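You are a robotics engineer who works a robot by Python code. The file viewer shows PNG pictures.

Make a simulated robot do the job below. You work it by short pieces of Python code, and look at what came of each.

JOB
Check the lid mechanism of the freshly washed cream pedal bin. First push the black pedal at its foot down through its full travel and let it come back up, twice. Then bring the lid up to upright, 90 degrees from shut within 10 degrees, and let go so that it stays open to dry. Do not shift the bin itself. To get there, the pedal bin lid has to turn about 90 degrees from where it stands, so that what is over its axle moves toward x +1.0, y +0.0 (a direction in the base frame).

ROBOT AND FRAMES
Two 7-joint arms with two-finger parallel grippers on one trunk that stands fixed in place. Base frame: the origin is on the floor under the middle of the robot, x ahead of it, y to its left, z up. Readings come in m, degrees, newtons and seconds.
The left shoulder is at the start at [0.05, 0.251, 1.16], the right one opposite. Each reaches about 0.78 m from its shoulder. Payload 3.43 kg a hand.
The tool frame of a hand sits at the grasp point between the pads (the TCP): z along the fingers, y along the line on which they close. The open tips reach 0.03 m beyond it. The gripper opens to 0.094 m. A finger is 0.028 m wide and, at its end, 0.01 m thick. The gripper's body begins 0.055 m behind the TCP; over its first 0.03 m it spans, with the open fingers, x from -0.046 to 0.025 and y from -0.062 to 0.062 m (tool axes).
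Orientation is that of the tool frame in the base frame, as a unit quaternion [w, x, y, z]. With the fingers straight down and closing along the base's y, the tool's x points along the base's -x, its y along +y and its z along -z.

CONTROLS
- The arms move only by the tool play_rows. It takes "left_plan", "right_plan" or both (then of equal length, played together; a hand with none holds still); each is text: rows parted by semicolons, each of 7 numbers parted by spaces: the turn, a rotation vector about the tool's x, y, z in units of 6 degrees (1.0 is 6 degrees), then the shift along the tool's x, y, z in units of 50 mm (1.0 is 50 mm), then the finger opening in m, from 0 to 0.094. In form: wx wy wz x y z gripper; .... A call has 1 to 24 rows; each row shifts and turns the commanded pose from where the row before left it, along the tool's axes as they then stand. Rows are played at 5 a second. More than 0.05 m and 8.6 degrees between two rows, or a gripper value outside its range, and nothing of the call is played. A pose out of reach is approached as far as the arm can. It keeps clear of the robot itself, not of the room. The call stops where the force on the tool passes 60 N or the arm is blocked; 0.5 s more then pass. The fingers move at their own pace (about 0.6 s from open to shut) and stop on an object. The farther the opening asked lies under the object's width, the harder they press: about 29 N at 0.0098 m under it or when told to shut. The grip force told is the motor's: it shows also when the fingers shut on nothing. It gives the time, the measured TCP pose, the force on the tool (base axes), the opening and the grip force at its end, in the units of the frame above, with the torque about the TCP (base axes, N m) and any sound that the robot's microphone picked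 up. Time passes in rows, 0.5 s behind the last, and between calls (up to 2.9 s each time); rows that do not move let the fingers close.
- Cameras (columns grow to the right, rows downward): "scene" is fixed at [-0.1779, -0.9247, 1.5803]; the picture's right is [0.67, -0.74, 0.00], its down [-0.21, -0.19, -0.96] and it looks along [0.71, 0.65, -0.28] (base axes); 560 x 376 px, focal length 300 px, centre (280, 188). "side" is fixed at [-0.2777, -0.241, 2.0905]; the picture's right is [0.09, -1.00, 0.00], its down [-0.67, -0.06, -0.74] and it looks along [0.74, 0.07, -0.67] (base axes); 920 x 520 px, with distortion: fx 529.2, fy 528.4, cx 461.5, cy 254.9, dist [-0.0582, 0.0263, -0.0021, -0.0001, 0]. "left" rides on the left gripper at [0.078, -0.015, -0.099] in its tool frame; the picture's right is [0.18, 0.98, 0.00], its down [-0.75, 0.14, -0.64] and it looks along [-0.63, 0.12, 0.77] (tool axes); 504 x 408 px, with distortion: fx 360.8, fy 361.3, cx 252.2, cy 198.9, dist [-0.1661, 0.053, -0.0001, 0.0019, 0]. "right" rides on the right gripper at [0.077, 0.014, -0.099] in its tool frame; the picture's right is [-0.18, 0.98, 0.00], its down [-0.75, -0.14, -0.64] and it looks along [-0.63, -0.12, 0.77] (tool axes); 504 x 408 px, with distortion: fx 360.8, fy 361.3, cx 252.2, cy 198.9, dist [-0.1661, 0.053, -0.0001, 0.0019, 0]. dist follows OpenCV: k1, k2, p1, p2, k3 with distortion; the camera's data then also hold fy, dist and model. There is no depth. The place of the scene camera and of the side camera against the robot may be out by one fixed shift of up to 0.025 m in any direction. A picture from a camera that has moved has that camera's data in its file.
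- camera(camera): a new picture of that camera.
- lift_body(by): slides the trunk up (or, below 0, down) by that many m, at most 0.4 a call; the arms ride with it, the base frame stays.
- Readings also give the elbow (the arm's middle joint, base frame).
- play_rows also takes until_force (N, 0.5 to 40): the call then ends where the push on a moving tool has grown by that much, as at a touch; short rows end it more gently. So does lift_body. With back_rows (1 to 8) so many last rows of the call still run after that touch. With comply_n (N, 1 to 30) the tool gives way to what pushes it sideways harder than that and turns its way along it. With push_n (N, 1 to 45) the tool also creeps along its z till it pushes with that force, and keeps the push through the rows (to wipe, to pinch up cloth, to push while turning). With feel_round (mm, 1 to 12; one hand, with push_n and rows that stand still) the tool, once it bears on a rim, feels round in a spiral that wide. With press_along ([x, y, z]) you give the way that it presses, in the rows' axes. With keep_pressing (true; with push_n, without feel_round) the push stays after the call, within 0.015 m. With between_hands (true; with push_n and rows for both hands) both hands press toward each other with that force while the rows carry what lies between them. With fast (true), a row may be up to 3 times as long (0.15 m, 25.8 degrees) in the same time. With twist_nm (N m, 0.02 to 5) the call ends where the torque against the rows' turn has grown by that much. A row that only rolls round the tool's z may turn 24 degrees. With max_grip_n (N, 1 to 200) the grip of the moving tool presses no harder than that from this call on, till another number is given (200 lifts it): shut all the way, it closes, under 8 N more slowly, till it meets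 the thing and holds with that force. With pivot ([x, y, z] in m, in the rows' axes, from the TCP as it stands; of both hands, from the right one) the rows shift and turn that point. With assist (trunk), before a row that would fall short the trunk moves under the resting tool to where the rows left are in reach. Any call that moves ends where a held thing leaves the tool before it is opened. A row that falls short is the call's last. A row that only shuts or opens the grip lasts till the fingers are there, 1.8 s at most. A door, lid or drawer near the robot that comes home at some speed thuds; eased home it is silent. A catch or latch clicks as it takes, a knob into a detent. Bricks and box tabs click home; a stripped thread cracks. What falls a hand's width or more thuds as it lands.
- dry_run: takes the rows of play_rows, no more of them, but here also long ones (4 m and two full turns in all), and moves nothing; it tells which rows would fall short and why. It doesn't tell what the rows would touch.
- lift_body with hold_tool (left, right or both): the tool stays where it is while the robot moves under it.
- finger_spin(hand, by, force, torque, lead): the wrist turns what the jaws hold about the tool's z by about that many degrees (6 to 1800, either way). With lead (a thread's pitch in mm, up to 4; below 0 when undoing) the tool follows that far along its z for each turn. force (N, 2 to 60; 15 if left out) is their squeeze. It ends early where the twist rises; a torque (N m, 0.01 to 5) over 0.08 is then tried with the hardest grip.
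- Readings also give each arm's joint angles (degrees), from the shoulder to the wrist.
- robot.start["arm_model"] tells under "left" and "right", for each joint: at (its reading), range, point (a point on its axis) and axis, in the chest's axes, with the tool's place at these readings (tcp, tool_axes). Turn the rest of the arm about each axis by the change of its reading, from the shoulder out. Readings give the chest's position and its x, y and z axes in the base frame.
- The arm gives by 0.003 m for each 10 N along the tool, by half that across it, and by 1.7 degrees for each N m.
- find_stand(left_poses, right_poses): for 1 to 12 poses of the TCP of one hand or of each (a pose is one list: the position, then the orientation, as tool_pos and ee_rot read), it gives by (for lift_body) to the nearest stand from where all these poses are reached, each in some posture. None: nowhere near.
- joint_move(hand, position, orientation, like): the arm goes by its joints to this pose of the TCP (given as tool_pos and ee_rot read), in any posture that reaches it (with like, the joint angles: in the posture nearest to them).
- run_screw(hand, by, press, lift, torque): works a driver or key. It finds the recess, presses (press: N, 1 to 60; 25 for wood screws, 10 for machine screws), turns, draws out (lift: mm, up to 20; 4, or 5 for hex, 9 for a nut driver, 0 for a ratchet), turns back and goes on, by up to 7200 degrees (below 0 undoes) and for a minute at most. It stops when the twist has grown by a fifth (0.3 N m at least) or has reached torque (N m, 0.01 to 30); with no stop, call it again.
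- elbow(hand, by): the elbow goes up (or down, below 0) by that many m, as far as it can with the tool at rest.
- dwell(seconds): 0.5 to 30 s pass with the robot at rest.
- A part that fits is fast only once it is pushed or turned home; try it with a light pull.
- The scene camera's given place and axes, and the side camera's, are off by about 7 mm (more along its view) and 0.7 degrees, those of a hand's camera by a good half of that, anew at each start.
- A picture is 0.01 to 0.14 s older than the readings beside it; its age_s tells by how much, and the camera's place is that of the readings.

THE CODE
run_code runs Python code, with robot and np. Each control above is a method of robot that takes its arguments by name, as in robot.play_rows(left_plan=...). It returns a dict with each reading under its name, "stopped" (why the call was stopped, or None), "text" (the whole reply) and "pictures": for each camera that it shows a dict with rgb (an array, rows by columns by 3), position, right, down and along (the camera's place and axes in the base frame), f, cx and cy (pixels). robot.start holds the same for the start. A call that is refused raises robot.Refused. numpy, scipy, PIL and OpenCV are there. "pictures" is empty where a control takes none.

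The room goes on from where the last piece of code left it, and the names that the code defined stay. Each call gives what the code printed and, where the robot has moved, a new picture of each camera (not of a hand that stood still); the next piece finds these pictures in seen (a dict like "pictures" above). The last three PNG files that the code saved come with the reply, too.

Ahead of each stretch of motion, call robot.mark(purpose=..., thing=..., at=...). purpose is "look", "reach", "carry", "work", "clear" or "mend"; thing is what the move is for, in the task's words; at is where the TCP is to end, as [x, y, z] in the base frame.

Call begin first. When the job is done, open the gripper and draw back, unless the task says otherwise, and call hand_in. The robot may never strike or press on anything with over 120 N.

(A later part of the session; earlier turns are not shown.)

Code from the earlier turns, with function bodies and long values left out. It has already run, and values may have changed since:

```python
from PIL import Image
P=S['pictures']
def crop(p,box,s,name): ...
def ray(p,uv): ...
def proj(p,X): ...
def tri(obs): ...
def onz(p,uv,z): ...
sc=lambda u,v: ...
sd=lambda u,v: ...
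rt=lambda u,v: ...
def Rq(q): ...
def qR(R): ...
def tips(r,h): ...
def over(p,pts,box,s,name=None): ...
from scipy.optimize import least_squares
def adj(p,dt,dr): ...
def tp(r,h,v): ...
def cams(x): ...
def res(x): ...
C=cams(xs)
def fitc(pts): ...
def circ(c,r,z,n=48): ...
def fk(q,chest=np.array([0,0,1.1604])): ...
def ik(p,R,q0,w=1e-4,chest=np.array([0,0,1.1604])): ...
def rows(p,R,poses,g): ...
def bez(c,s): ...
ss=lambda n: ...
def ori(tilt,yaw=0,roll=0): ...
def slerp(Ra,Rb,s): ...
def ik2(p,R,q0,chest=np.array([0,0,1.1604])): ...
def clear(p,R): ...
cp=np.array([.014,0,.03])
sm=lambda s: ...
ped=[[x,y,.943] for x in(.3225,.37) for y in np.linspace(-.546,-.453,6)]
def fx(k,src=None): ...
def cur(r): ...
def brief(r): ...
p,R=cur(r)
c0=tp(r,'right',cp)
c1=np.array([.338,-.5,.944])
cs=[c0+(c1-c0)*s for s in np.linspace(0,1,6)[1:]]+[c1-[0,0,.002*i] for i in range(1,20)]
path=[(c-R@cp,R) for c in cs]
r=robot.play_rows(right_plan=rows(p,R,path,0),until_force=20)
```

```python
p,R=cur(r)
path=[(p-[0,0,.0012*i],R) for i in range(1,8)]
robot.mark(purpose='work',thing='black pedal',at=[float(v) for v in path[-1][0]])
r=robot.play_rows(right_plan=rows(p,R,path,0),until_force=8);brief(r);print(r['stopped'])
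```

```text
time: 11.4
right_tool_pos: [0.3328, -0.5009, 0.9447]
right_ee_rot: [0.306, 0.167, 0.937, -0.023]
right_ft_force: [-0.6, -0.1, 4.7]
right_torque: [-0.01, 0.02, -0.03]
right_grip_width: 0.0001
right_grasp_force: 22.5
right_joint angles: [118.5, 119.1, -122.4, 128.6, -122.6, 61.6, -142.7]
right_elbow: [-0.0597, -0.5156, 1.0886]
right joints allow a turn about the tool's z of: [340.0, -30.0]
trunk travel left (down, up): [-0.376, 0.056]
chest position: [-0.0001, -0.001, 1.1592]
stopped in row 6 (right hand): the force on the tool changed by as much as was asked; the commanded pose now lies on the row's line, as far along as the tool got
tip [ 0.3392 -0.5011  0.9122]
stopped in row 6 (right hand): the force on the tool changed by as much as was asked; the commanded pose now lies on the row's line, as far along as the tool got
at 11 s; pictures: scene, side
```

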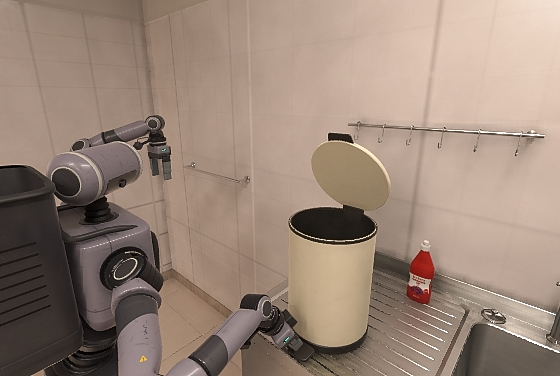

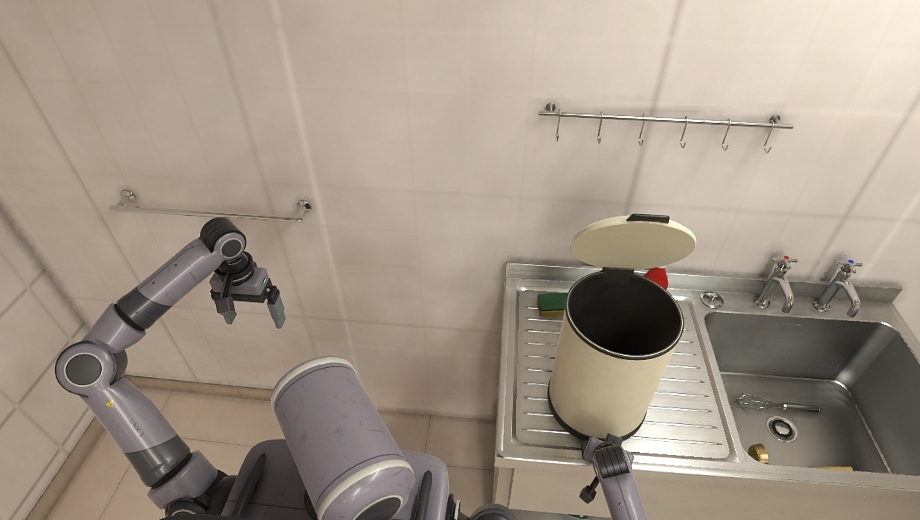

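```python
p,R=cur(r)
dz=np.cumsum([.003,.005,.005,.005,.004,.003,.002,.002,.003,.004,.003])
path=[(p+[0,0,d],R) for d in dz]
robot.mark(purpose='work',thing='black pedal',at=[float(v) for v in path[-1][0]])
r=robot.play_rows(right_plan=rows(p,R,path,0));brief(r);print(r['stopped'])
```

```text
time: 14.0
right_tool_pos: [0.3321, -0.5016, 0.9799]
right_ee_rot: [0.303, 0.168, 0.938, -0.02]
right_ft_force: [0.1, 0.6, 0.4]
right_torque: [0.04, -0.03, 0.01]
right_grip_width: 0.0001
right_grasp_force: 22.5
right_joint angles: [119.8, 118.4, -115.3, 129.7, -116.5, 68.5, -144.3]
right_elbow: [-0.0564, -0.521, 1.0887]
right joints allow a turn about the tool's z of: [340.0, -30.0]
trunk travel left (down, up): [-0.376, 0.056]
chest position: [0.0006, -0.0, 1.1592]
heard: thud
tip [ 0.3383 -0.5015  0.9474]
None
at 14 s; pictures: scene, right, side
```

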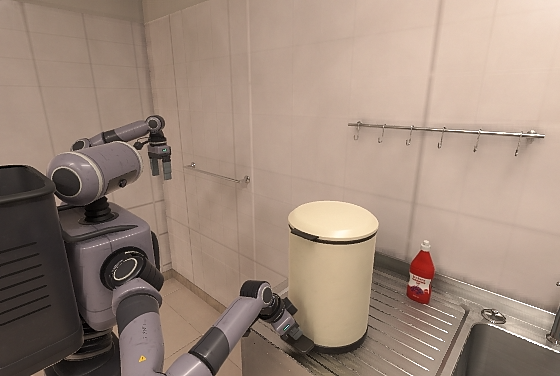

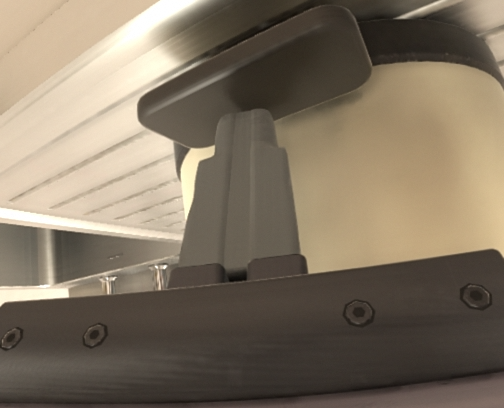

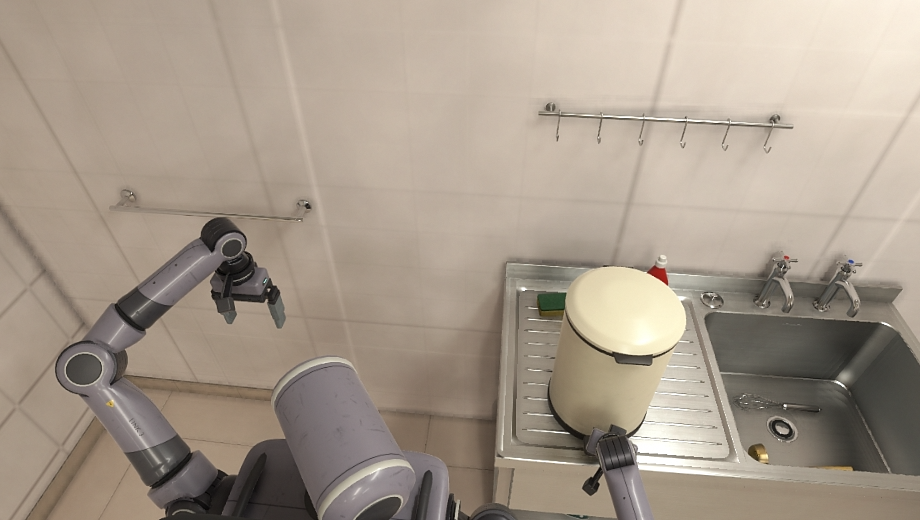

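```python
print([onz(seen['right'],a,.938) for a in[(185,148),(355,91),(150,108),(310,25)]])
p,R=cur(r)
dz=np.cumsum([.003,.004,.004,.004,.004,.004,.004,.004,.003,.003,.002,.002,.002]);print(dz[-1])
path=[(p-[0,0,d],R) for d in dz]
robot.mark(purpose='work',thing='black pedal',at=[float(v) for v in path[-1][0]])
r=robot.play_rows(right_plan=rows(p,R,path,0),until_force=22);brief(r);print(r['stopped'])
```

```text
[array([ 0.3614, -0.5466,  0.938 ]), array([ 0.3712, -0.4601,  0.938 ]), array([ 0.3208, -0.5329,  0.938 ]), array([ 0.3186, -0.4632,  0.938 ])]
0.04300000000000001
time: 17.0
right_tool_pos: [0.3331, -0.4995, 0.9449]
right_ee_rot: [0.306, 0.165, 0.937, -0.021]
right_ft_force: [2.4, 2.1, 10.9]
right_torque: [0.01, -0.08, 0.01]
right_grip_width: 0.0001
right_grasp_force: 23.5
right_joint angles: [118.3, 119.0, -122.7, 128.4, -122.6, 60.9, -142.7]
right_elbow: [-0.06, -0.5228, 1.0895]
right joints allow a turn about the tool's z of: [340.0, -30.0]
trunk travel left (down, up): [-0.376, 0.056]
chest position: [-0.0004, 0.0012, 1.1616]
heard: click
tip [ 0.3395 -0.4996  0.9124]
None
at 17 s; pictures: scene, right, side
```

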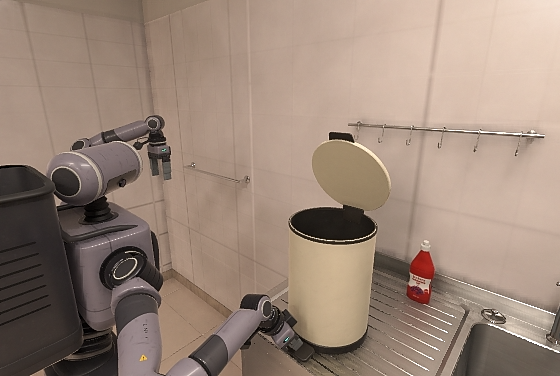

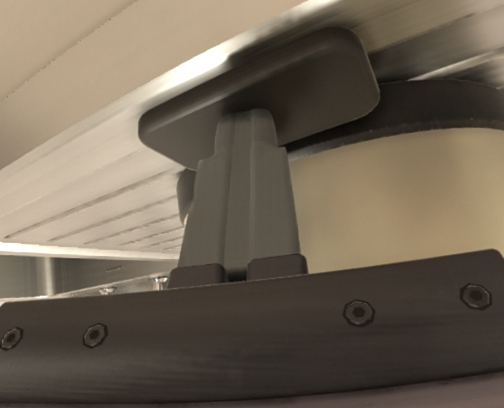

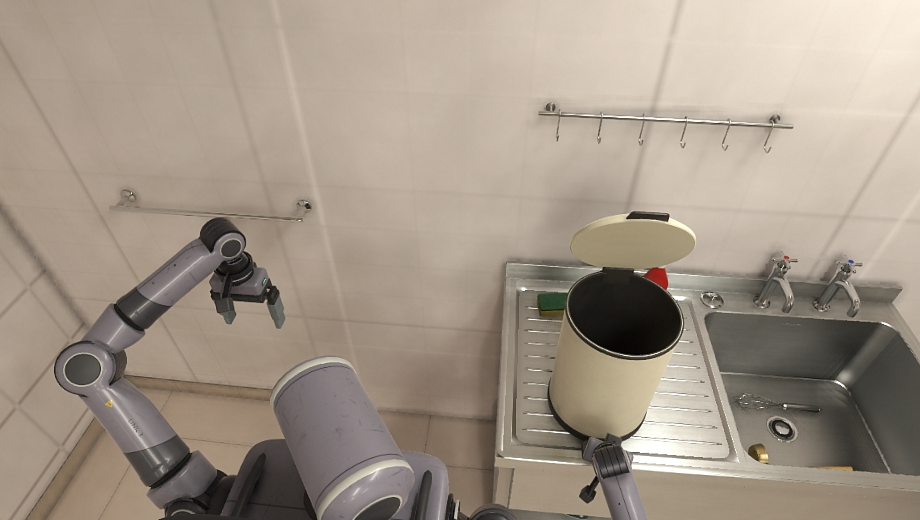

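```python
cmd=(path[-1][0],R)
s2=lambda u,v:(C['scene'],(280+u/8-.5,120+v/8-.5))
d2=lambda u,v:(C['side'],(555+u/7-.5,200+v/7-.5))
print('tab root L',tri([s2(393,162),d2(497,133)]),'R',tri([s2(594,183),d2(795,152)]))
print('tab tip L',tri([s2(395,98),d2(548,80)]),'R',tri([s2(570,106),d2(800,95)]))
print('hinge L',tri([s2(504,678),d2(337,468)]),'R',tri([s2(672,714),d2(553,480)]))
E=[s2(*a) for a in[(255,345),(285,238),(360,182),(460,166),(600,196),(740,288),(835,410),(872,540),(850,655),(760,718),(450,655),(350,575),(280,460)]]+[d2(*a) for a in[(110,335),(160,262),(300,185),(480,146),(700,148),(860,192),(965,270),(965,350),(860,425),(700,468),(280,464),(160,410)]]
def fl(x):
    c=x[:3];t=x[3];n=np.array([np.sin(t),0,np.cos(t)]);o=[]
    for p,uv in E:
        a,v=ray(p,uv);X=a+v*((c-a)@n)/(v@n);o.append((np.linalg.norm(X-c)-x[4]))
    return o
s=least_squares(fl,[.57,-.5,1.36,1.05,.126]);print(s.x,np.degrees(s.x[3]),np.abs(s.fun).max())
E2=[s2(*a) for a in[(78,815),(160,905),(300,952),(480,968),(640,950),(760,880),(740,790),(400,700),(200,722)]]+[d2(*a) for a in[(85,720),(150,880),(300,1015),(560,1092),(780,1035),(888,860),(820,690),(650,555),(200,560)]]
def fr(x): return [np.linalg.norm(onz(p,uv,0)[:2]*0+(lambda a,v:(a+v*(x[2]-a[2])/v[2])[:2])(*ray(p,uv))-x[:2])-x[3] for p,uv in E2]
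s_=least_squares(fr,[.5,-.5,1.245,.12]);print(s_.x,np.abs(s_.fun).max())
```

```text
tab root L (array([ 0.5228, -0.4604,  1.4658]), [0.0016, 0.0016]) R (array([ 0.5212, -0.5384,  1.4663]), [0.0021, 0.0021])
tab tip L (array([ 0.5139, -0.4668,  1.4896]), [0.0029, 0.0029]) R (array([ 0.5138, -0.5321,  1.4908]), [0.002, 0.002])
hinge L (array([ 0.6136, -0.4637,  1.2559]), [0.0022, 0.0022]) R (array([ 0.6154, -0.5337,  1.2568]), [0.0009, 0.0009])
[ 0.56990114 -0.49778752  1.35637672  1.14464474  0.12278939] 65.58331290278136 0.006148135931242318
[ 0.49784766 -0.50055748  1.24210451  0.11862636] 0.00355730834077482
at 17 s; pictures: none, as the robot has not moved
```

```python
H=np.array([.622,-.5,1.246]);te=np.array([-.014,0,.03])
p,R=cmd
dz=np.cumsum([.004,.005,.005,.004,.003,.002]+[.001]*10+[.002,.004,.006])
rel=[(p+[0,0,d],R) for d in dz]
def arc(ths,Rt,rad=.256): return [(H+rad*np.array([-np.cos(np.radians(t)),0,np.sin(np.radians(t))])-Rt@te,Rt) for t in ths]
for yaw,roll in[(-8,8),(-5,15),(0,20)]:
    Rt=ori(95,yaw,roll)
    under=np.array([.352,-.5,1.222])-Rt@te
    mk=lambda S_:[(bez([rel[-1][0],[.30,-.5,1.06],[.29,-.5,1.17],under],s),slerp(R,Rt,s)) for s in S_]
    print(yaw,roll,robot.dry_run(right_plan=rows(p,R,rel[-1:]+mk(np.linspace(0,1,11)[1:])+arc(np.linspace(0,92,12),Rt),0))['text'])
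    print([tuple(map(float,clear(*a))) for a in mk(ss(14))])
```

```text
-8 8 every row is in reach
[(0.011, 0.12), (0.014, 0.124), (0.018, 0.13), (0.023, 0.123), (0.028, 0.117), (0.033, 0.105), (0.035, 0.092), (0.036, 0.086), (0.035, 0.077), (0.032, 0.056), (0.028, 0.039), (0.023, 0.029), (0.019, 0.023), (0.017, 0.022)]
-5 15 every row is in reach
[(0.011, 0.12), (0.014, 0.124), (0.018, 0.129), (0.023, 0.121), (0.028, 0.115), (0.033, 0.102), (0.035, 0.09), (0.036, 0.085), (0.035, 0.077), (0.032, 0.055), (0.028, 0.039), (0.023, 0.028), (0.02, 0.022), (0.018, 0.02)]
0 20 every row is in reach
[(0.011, 0.12), (0.014, 0.124), (0.018, 0.129), (0.023, 0.12), (0.028, 0.114), (0.033, 0.101), (0.035, 0.089), (0.036, 0.085), (0.035, 0.076), (0.032, 0.054), (0.029, 0.038), (0.024, 0.027), (0.02, 0.021), (0.018, 0.02)]
at 17 s; pictures: scene, side
```

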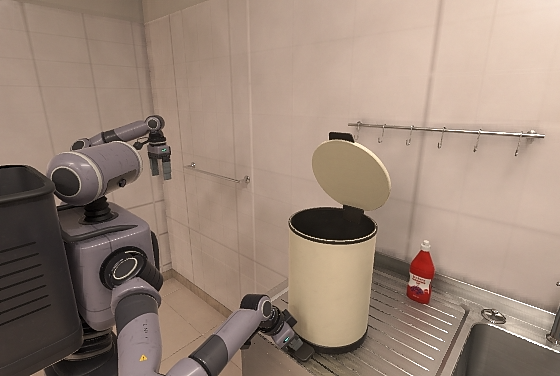

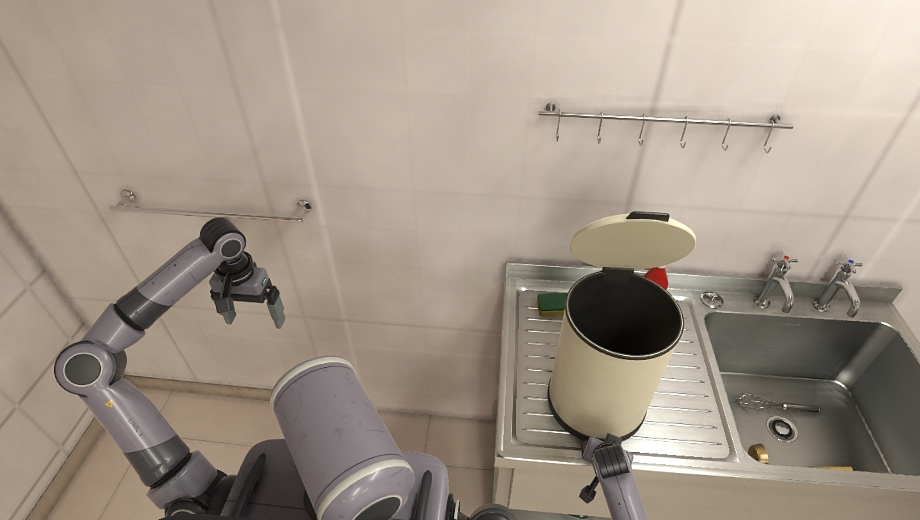

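```python
p,R=cmd
robot.mark(purpose='work',thing='black pedal',at=[float(v) for v in rel[-1][0]])
r=robot.play_rows(right_plan=rows(p,R,rel,0));brief(r)
if r['stopped'] is None:
    p,R=cur(r)
    Rt=ori(95,-8,10)
    under=np.array([.356,-.5,1.222])-Rt@te
    path=[(bez([p,[.30,-.5,1.06],[.295,-.5,1.16],under],s),slerp(R,Rt,s)) for s in ss(14)]
    robot.mark(purpose='reach',thing='pedal bin lid',at=[float(v) for v in under])
    r=robot.play_rows(right_plan=rows(p,R,path,0));brief(r);print(tp(r,'right',te))
```

```text
time: 21.1
right_tool_pos: [0.3336, -0.4996, 0.9834]
right_ee_rot: [0.3, 0.167, 0.939, -0.021]
right_ft_force: [1.0, 0.4, 0.0]
right_torque: [0.0, 0.03, 0.0]
right_grip_width: 0.0001
right_grasp_force: 22.4
right_joint angles: [119.3, 117.9, -114.6, 129.7, -115.9, 68.9, -144.1]
right_elbow: [-0.0551, -0.5253, 1.0927]
right joints allow a turn about the tool's z of: [330.0, -30.0]
trunk travel left (down, up): [-0.376, 0.056]
chest position: [0.0001, 0.0001, 1.1617]
heard: thud
tip [ 0.3396 -0.4996  0.9508]
time: 24.2
right_tool_pos: [0.328, -0.4921, 1.2054]
right_ee_rot: [0.736, 0.106, 0.668, 0.013]
right_ft_force: [0.1, -0.7, 0.2]
right_torque: [0.01, -0.04, 0.01]
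right_grip_width: 0.0001
right_grasp_force: 22.3
right_joint angles: [130.5, 135.7, -99.8, 140.5, -121.0, 32.1, -147.4]
right_elbow: [-0.098, -0.4721, 1.0296]
right joints allow a turn about the tool's z of: [340.0, -80.0]
trunk travel left (down, up): [-0.376, 0.056]
chest position: [0.0001, 0.0002, 1.1618]
tip [ 0.3591 -0.494   1.1942]
[ 0.35610899 -0.49851478  1.22167069]
at 24 s; pictures: scene, right, side
```

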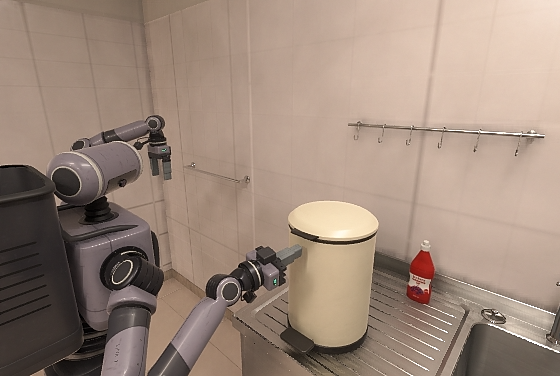

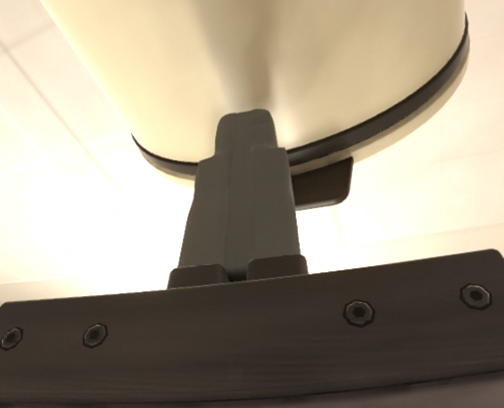

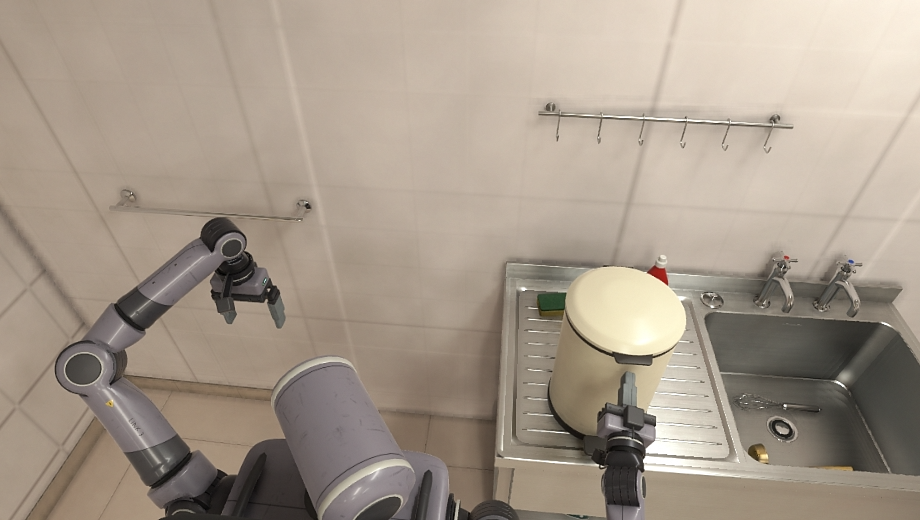

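```python
V3=dict(seen)
tab=[[.3777,-.4612,1.247],[.3528,-.4659,1.247],[.3546,-.5335,1.247],[.378,-.5391,1.247]]
ft=[tp(r,'right',[x,y,.03]) for x in(-.014,.014) for y in(-.01,.01)]
over(seen['right'],tab+ft+circ([.499,-.5],.123,1.235,120)[35:85],(110,0,504,260),3,'a.png')
over(fx('scene'),tab+ft,(260,215,340,285),12,'b.png')
over(fx('side'),tab+ft,(595,335,675,410),12,'c.png')
for z in(1.24,1.245,1.25):print([onz(seen['right'],a,z) for a in[(353,157),(335,200),(298,205)]])
print(tri([(seen['right'],(353,157)),(C['scene'],sc(268,260)[1]),(C['side'],sd(412,537)[1])]))
for z in(1.225,1.23,1.235,1.24):print(z,fitc([onz(seen['right'],a,z) for a in[(132,133),(145,150),(170,160),(195,163),(290,149),(340,133),(400,105),(440,71),(462,40),(465,15)]]))
```

```text
[array([ 0.3722, -0.4598,  1.24  ]), array([ 0.3468, -0.4699,  1.24  ]), array([ 0.3476, -0.4864,  1.24  ])]
[array([ 0.3779, -0.4601,  1.245 ]), array([ 0.3515, -0.4707,  1.245 ]), array([ 0.3523, -0.4879,  1.245 ])]
[array([ 0.3837, -0.4604,  1.25  ]), array([ 0.3562, -0.4714,  1.25  ]), array([ 0.357 , -0.4893,  1.25  ])]
(array([ 0.38  , -0.4605,  1.2485]), [0.0013, 0.0016, 0.0015])
1.225 (array([ 0.4864, -0.497 ,  0.1187]), np.float64(0.0013))
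1.23 (array([ 0.4987, -0.4991,  0.1246]), np.float64(0.0013))
1.235 (array([ 0.5111, -0.5013,  0.1305]), np.float64(0.0014))
1.24 (array([ 0.5234, -0.5035,  0.1364]), np.float64(0.0015))
at 24 s; pictures: a.png, b.png, c.png
```

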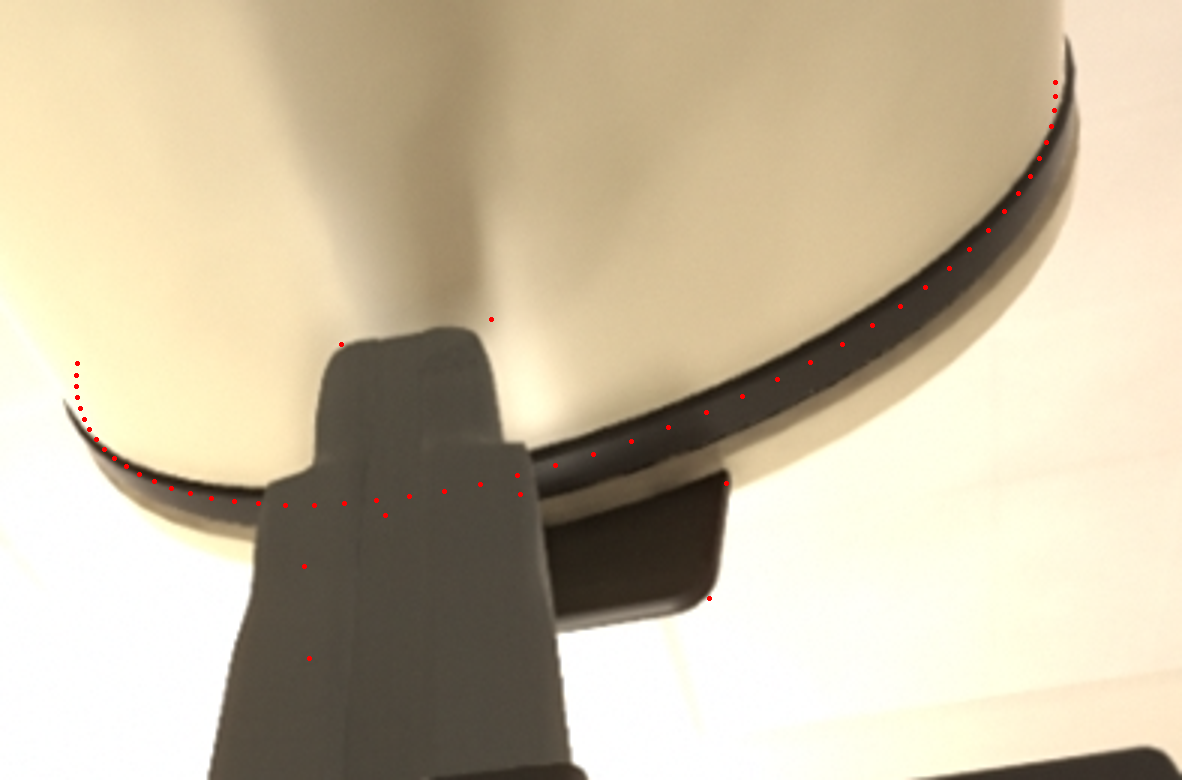

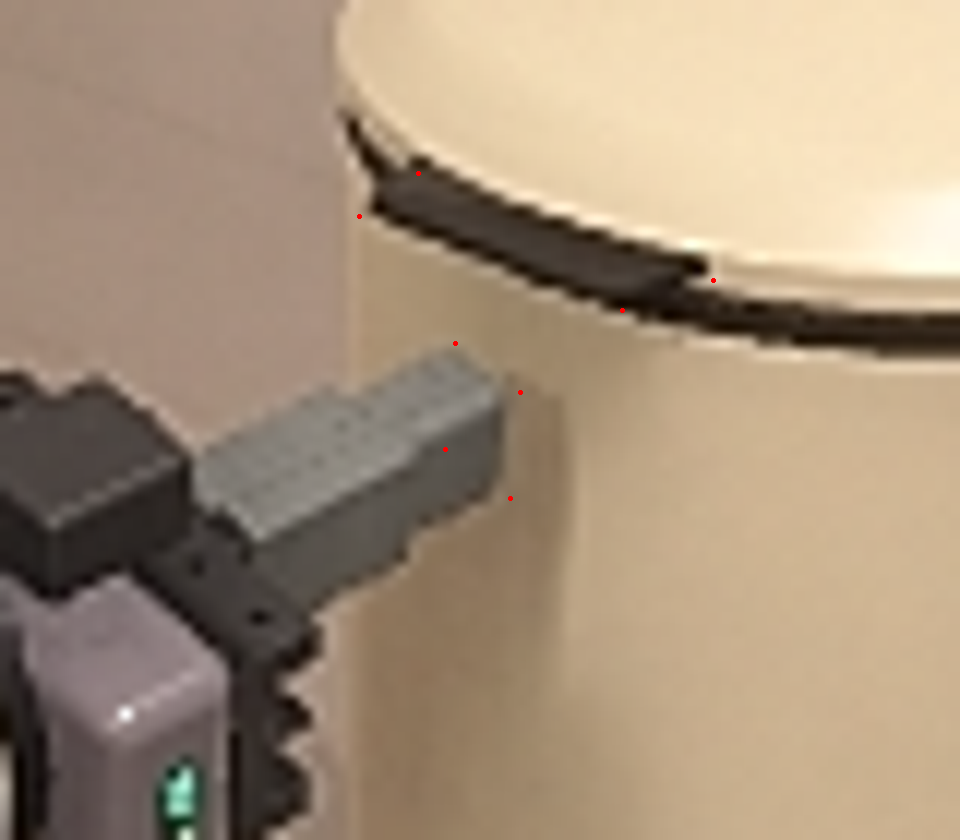

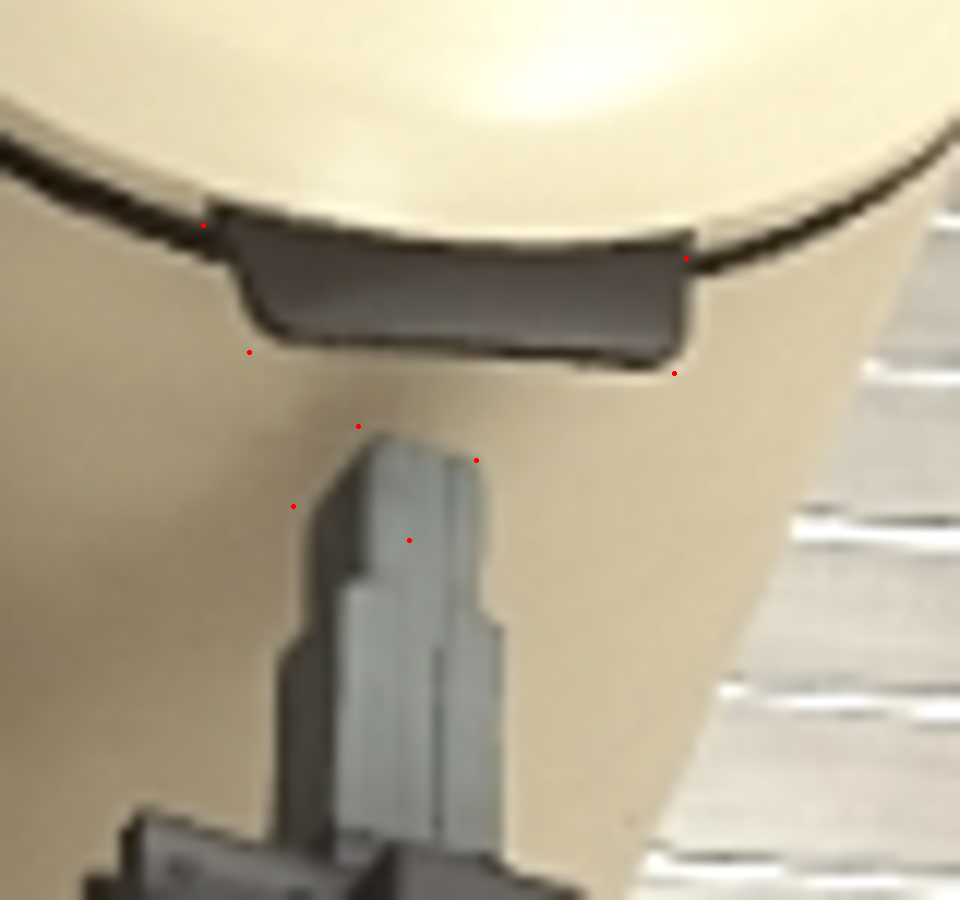

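```python
p,R=cur(r)
path=[(np.array(c)-R@te,R) for c in([.360,-.499,1.226],[.364,-.499,1.233],[.365,-.499,1.241])]
H=np.array([.622,-.499,1.246])
path+=arc([.8,3,6],R,.257)+arc([10],R,.255)+arc([15,21,27,33,39,45,51,57,62,67,71,74,76.5,78],R,.253)
robot.mark(purpose='work',thing='pedal bin lid',at=[float(v) for v in path[-1][0]])
r=robot.play_rows(right_plan=rows(p,R,path,0));brief(r);print(tp(r,'right',te))
```

```text
time: 28.9
right_tool_pos: [0.5428, -0.4937, 1.4778]
right_ee_rot: [0.736, 0.106, 0.668, 0.013]
right_ft_force: [0.2, 0.3, 0.0]
right_torque: [0.0, -0.04, 0.0]
right_grip_width: 0.0001
right_grasp_force: 22.8
right_joint angles: [130.2, 65.1, -83.6, 78.1, -117.2, 46.4, -144.4]
right_elbow: [0.1597, -0.5146, 1.2542]
right joints allow a turn about the tool's z of: [360.0, -30.0]
trunk travel left (down, up): [-0.376, 0.056]
chest position: [0.0, 0.0002, 1.1614]
tip [ 0.5739 -0.4956  1.4666]
[ 0.57090899 -0.50011478  1.49407069]
at 29 s; pictures: scene, right, side
```

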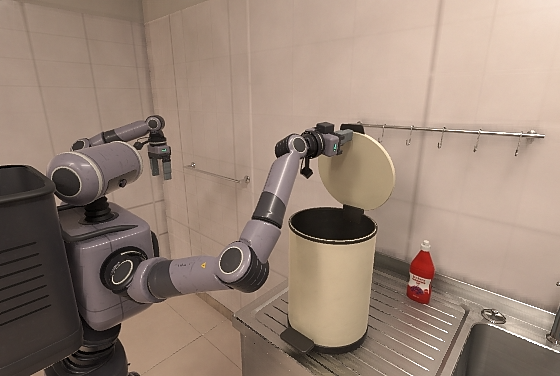

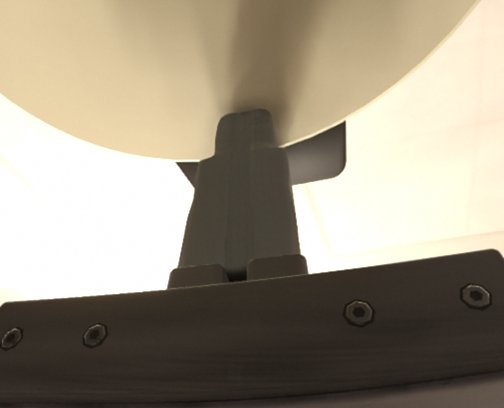

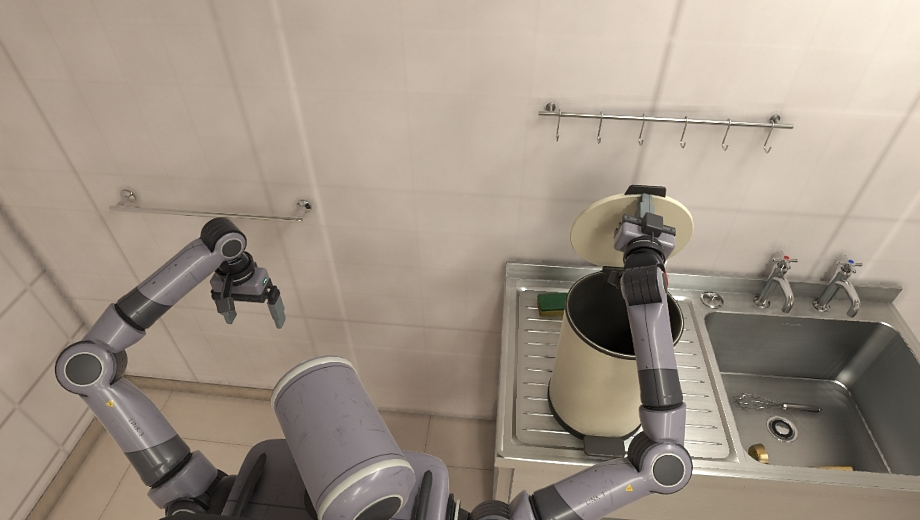

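```python
def lidpts(th):
    t=np.radians(th);u=np.array([-np.cos(t),0,np.sin(t)]);n=np.array([np.sin(t),0,np.cos(t)]);y=np.array([0,1.,0])
    L=[(.123+.125*np.cos(a),.125*np.sin(a)-.001,-.002) for a in np.linspace(0,2*np.pi,36,endpoint=False)]+[(.268,.033,.005),(.268,-.034,.005)]
    return [H+a*u+b*y+c*n for a,b,c in L]
over(fx('scene'),lidpts(79),(300,110,420,235),8,'a.png')
over(fx('side'),lidpts(79),(560,160,710,300),7,'b.png')
```

```text
at 29 s; pictures: a.png, b.png
```

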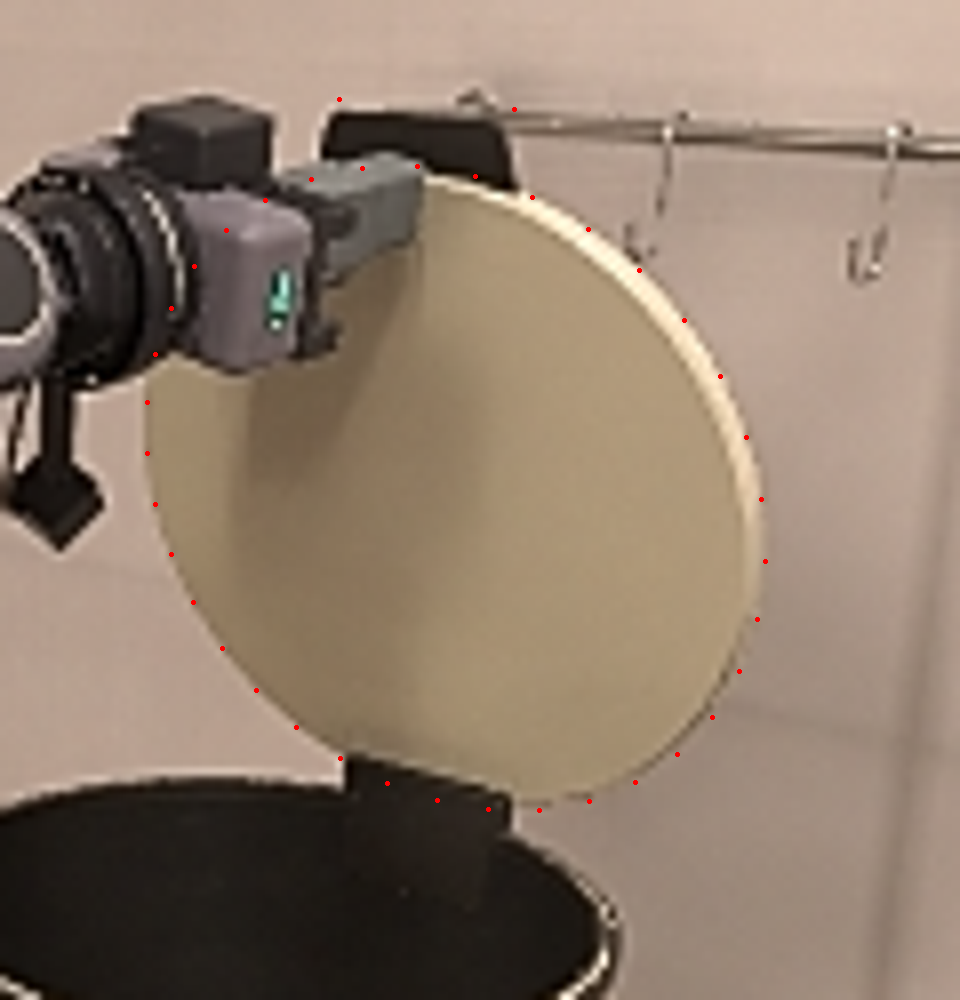

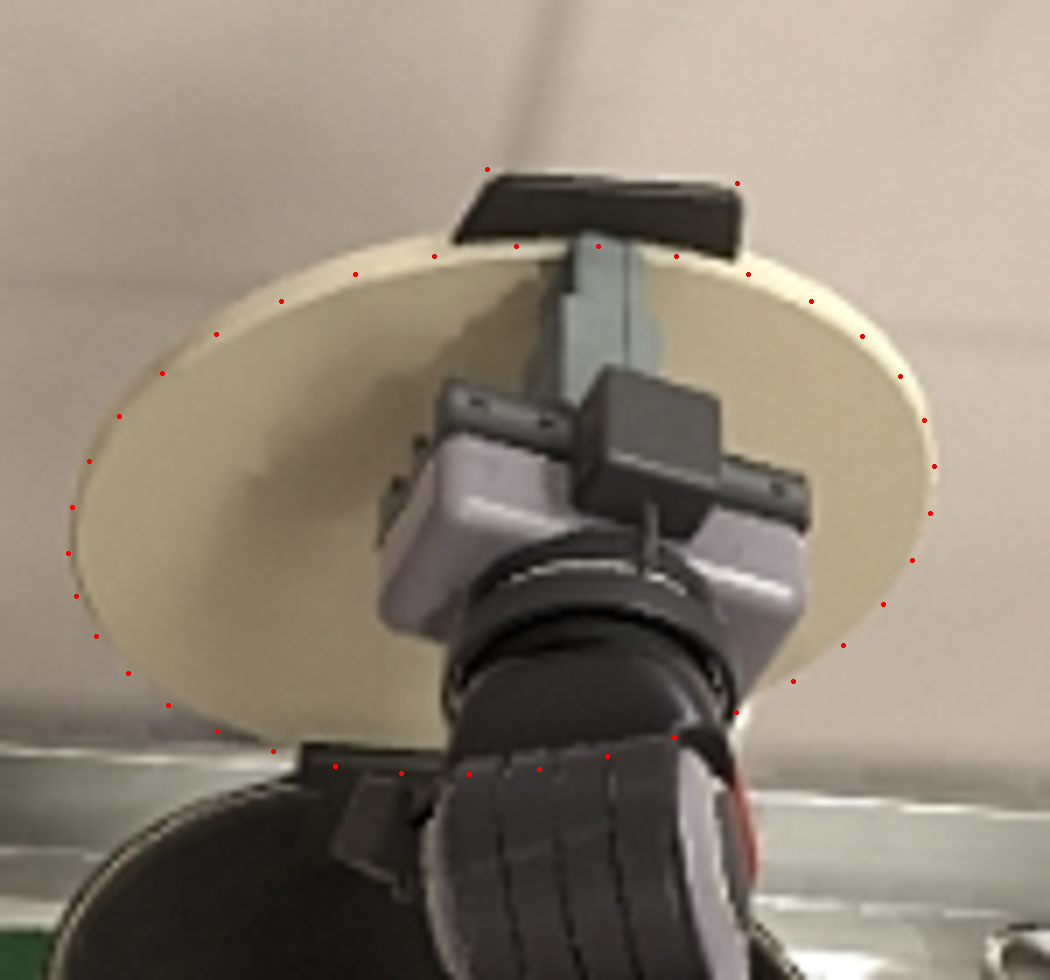

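```python
p,R=cur(r)
path=arc([79.3,80.4,81.5,82.6,83.7,84.8,85.9,87,88,88.8,89.5,90.1,90.5],R,.252)
robot.mark(purpose='work',thing='pedal bin lid',at=[float(v) for v in path[-1][0]])
r=robot.play_rows(right_plan=rows(p,R,path,0),until_force=3.5);brief(r);print(tp(r,'right',te))
```

```text
time: 31.9
right_tool_pos: [0.594, -0.4936, 1.4825]
right_ee_rot: [0.736, 0.106, 0.669, 0.012]
right_ft_force: [0.2, -0.6, 0.0]
right_torque: [0.01, -0.02, 0.01]
right_grip_width: 0.0001
right_grasp_force: 22.8
right_joint angles: [126.9, 56.0, -83.6, 64.1, -115.6, 41.0, -148.7]
right_elbow: [0.1935, -0.4895, 1.2732]
right joints allow a turn about the tool's z of: [360.0, -20.0]
trunk travel left (down, up): [-0.376, 0.056]
chest position: [0.0001, 0.0002, 1.1614]
tip [ 0.6251 -0.4956  1.4712]
[ 0.62212826 -0.50002807  1.49873209]
at 32 s; pictures: scene, right, side
```

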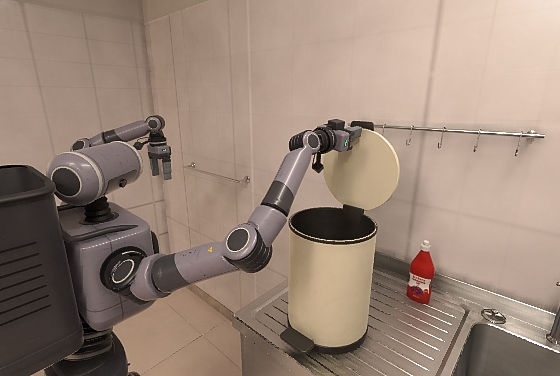

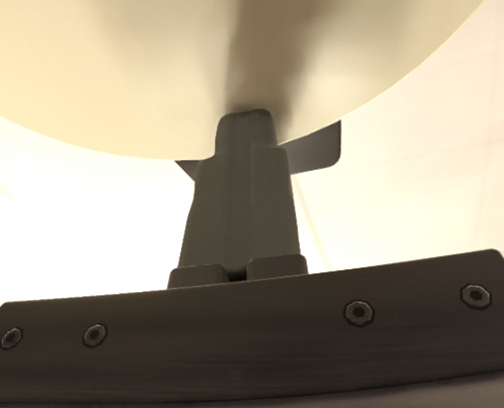

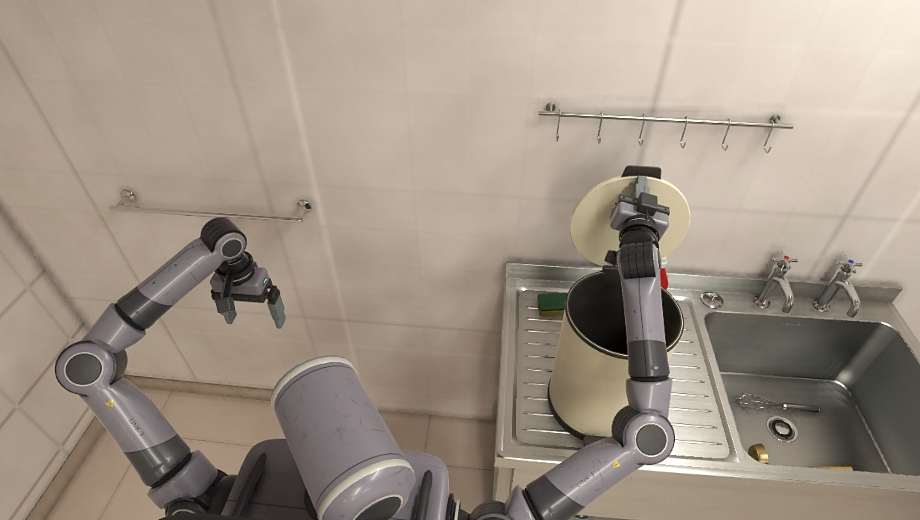

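```python
V4=dict(seen)
over(fx('scene'),lidpts(90),(300,110,420,235),8,'a.png')
over(fx('side'),lidpts(90),(560,150,710,300),7,'b.png')
c2=robot.camera(camera='right')['pictures']['right']
Image.fromarray(np.vstack([seen['right']['rgb'][:220],c2['rgb'][:220]])).resize((1008,880)).save('c.png')
```

```text
at 32 s; pictures: a.png, b.png, c.png
```

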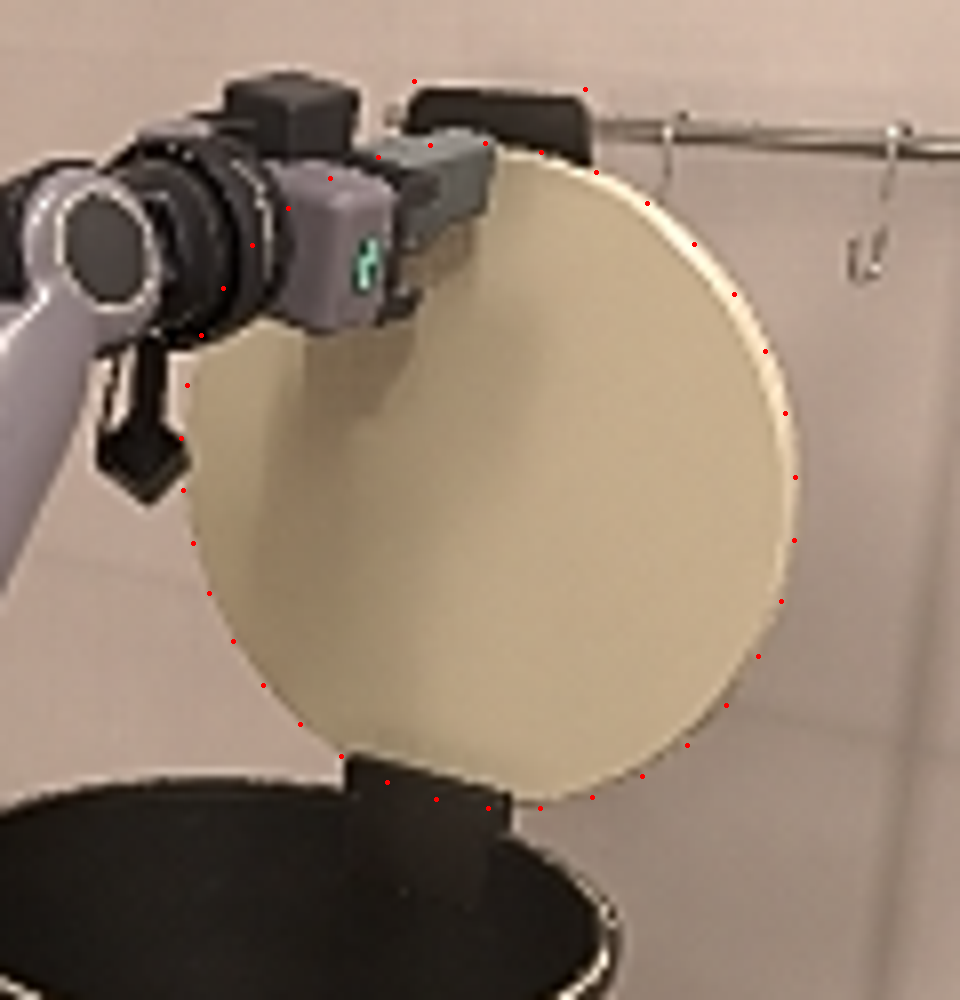

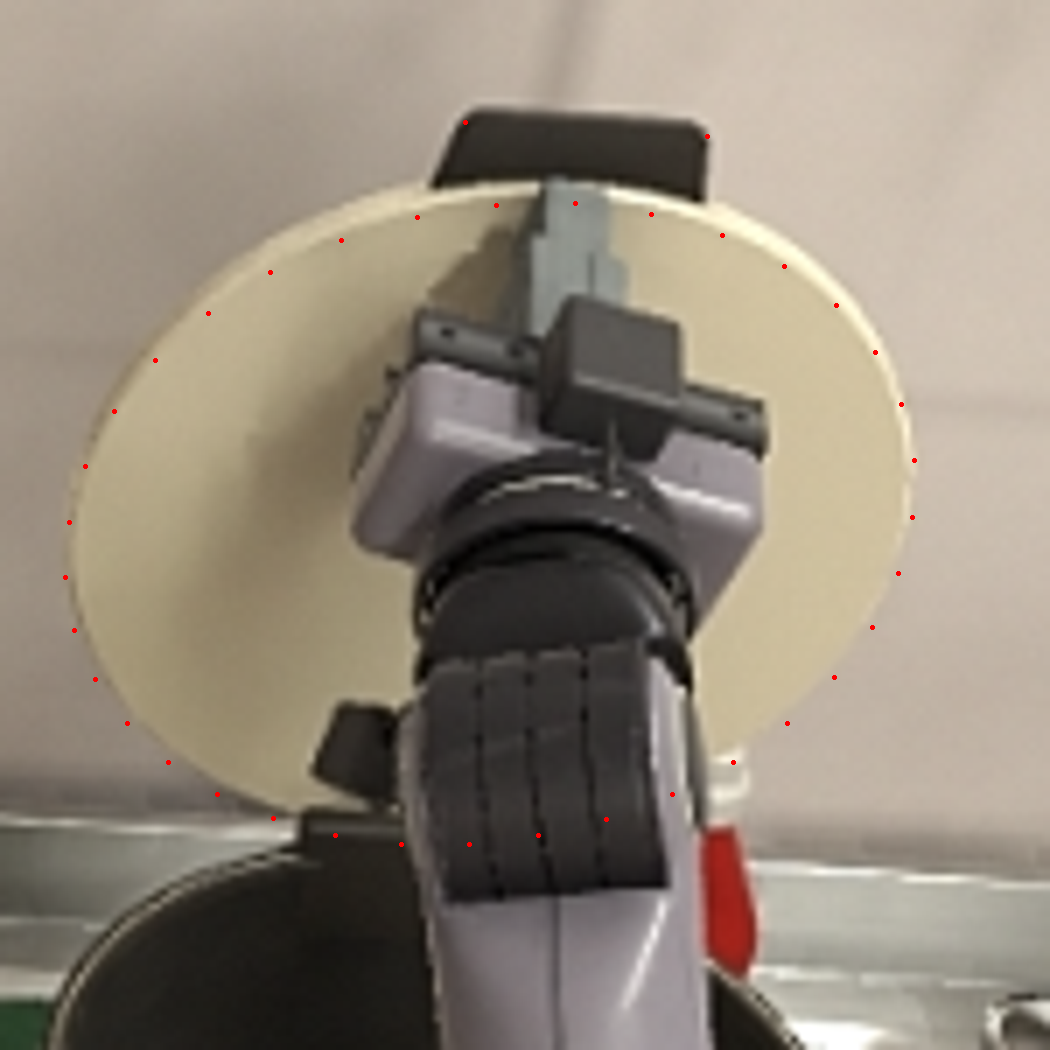

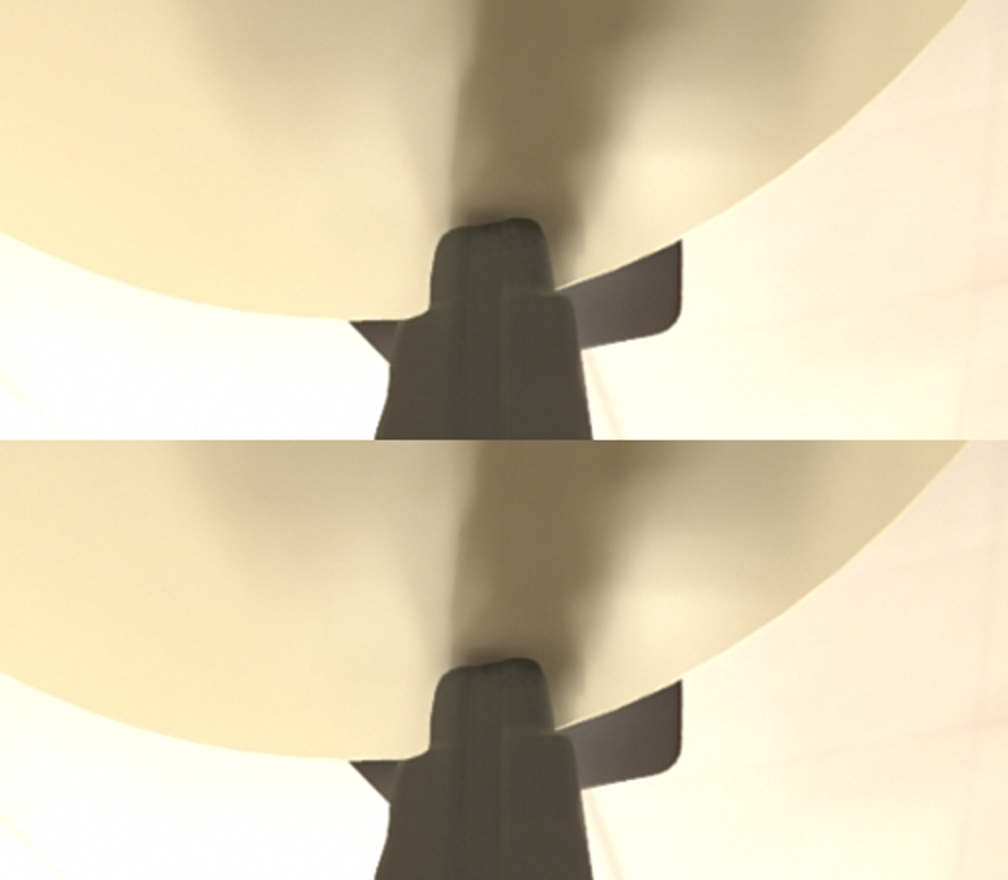

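```python
p,R=cur(r)
path=[(p+np.array([-.06,0,-.008])*s,R) for s in ss(6)]
robot.mark(purpose='clear',thing='pedal bin lid',at=[float(v) for v in path[-1][0]])
r=robot.play_rows(right_plan=rows(p,R,path,[0,0,.03,.06,.094,.094]));brief(r)
```

```text
time: 33.5
right_tool_pos: [0.5343, -0.493, 1.4748]
right_ee_rot: [0.737, 0.108, 0.667, 0.011]
right_ft_force: [0.1, 0.1, 0.2]
right_torque: [-0.02, -0.02, 0.0]
right_grip_width: 0.0935
right_grasp_force: 0.2
right_joint angles: [129.3, 66.7, -81.9, 80.8, -118.4, 47.6, -143.3]
right_elbow: [0.1519, -0.5173, 1.2507]
right joints allow a turn about the tool's z of: [360.0, -30.0]
trunk travel left (down, up): [-0.376, 0.056]
chest position: [0.0001, 0.0001, 1.1614]
tip [ 0.5654 -0.4951  1.4637]
at 34 s; pictures: scene, right, side
```

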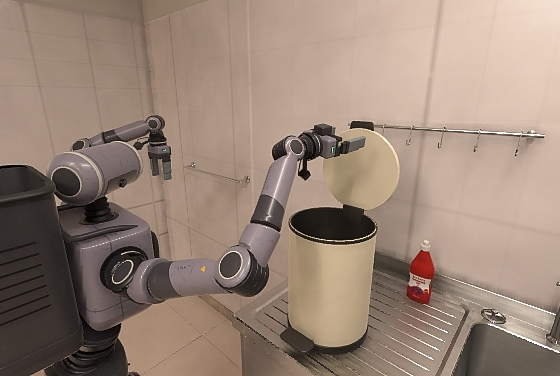

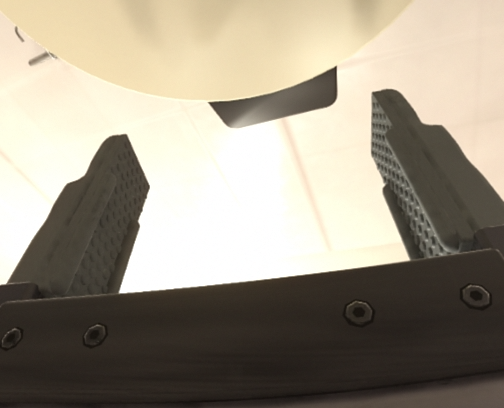

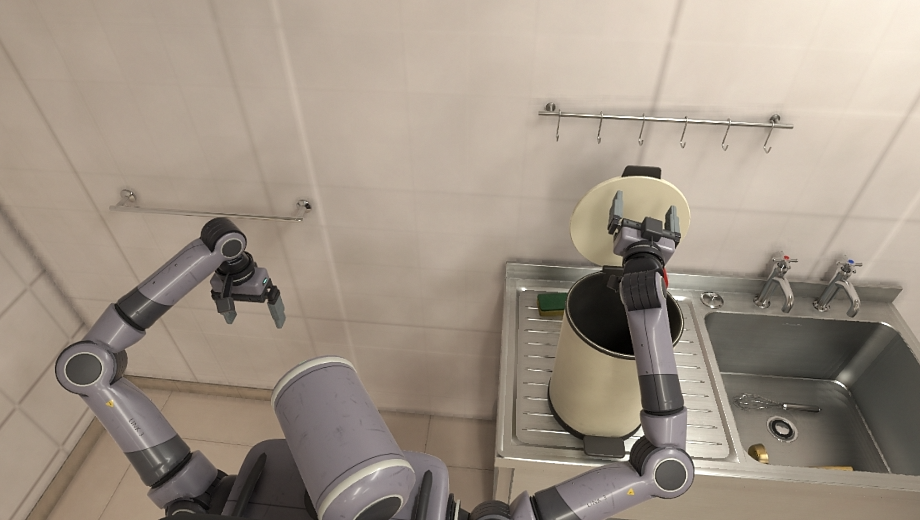

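```python
p,R=cur(r)
path=[(p+np.array([-.17,0,-.02])*s,R) for s in ss(8)]
plan=rows(p,R,path,.094)
d=robot.dry_run(right_plan=plan)['text'];print(d)
if 'every row' in d:
    robot.mark(purpose='clear',thing='pedal bin lid',at=[float(v) for v in path[-1][0]])
    r=robot.play_rows(right_plan=plan);brief(r)
N={k:robot.camera(camera=k)['pictures'][k] for k in('scene','side')}
over(fx('side',N),lidpts(91.5),(560,150,710,300),6,'a.png')
for k,box,n in(('scene',(260,110,450,370),'b.png'),('side',(520,150,730,480),'c.png')):
    im=Image.fromarray(((N[k]['rgb'].astype(float)+P[k]['rgb'])/2).astype('uint8')).crop(box);im.resize((im.width*4,im.height*4),Image.BICUBIC).save(n)
```

```text
every row is in reach
time: 35.5
right_tool_pos: [0.3635, -0.4947, 1.4535]
right_ee_rot: [0.737, 0.106, 0.667, 0.012]
right_ft_force: [0.1, -0.4, -0.8]
right_torque: [0.0, -0.01, -0.03]
right_grip_width: 0.0935
right_grasp_force: 0.1
right_joint angles: [136.4, 88.5, -70.8, 108.8, -109.7, 66.1, -144.3]
right_elbow: [0.0664, -0.5486, 1.1836]
right joints allow a turn about the tool's z of: [310.0, -20.0]
trunk travel left (down, up): [-0.376, 0.056]
chest position: [0.0, 0.0, 1.1614]
tip [ 0.3946 -0.4967  1.4424]
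at 35 s; pictures: scene, right, side, a.png, b.png, c.png
```

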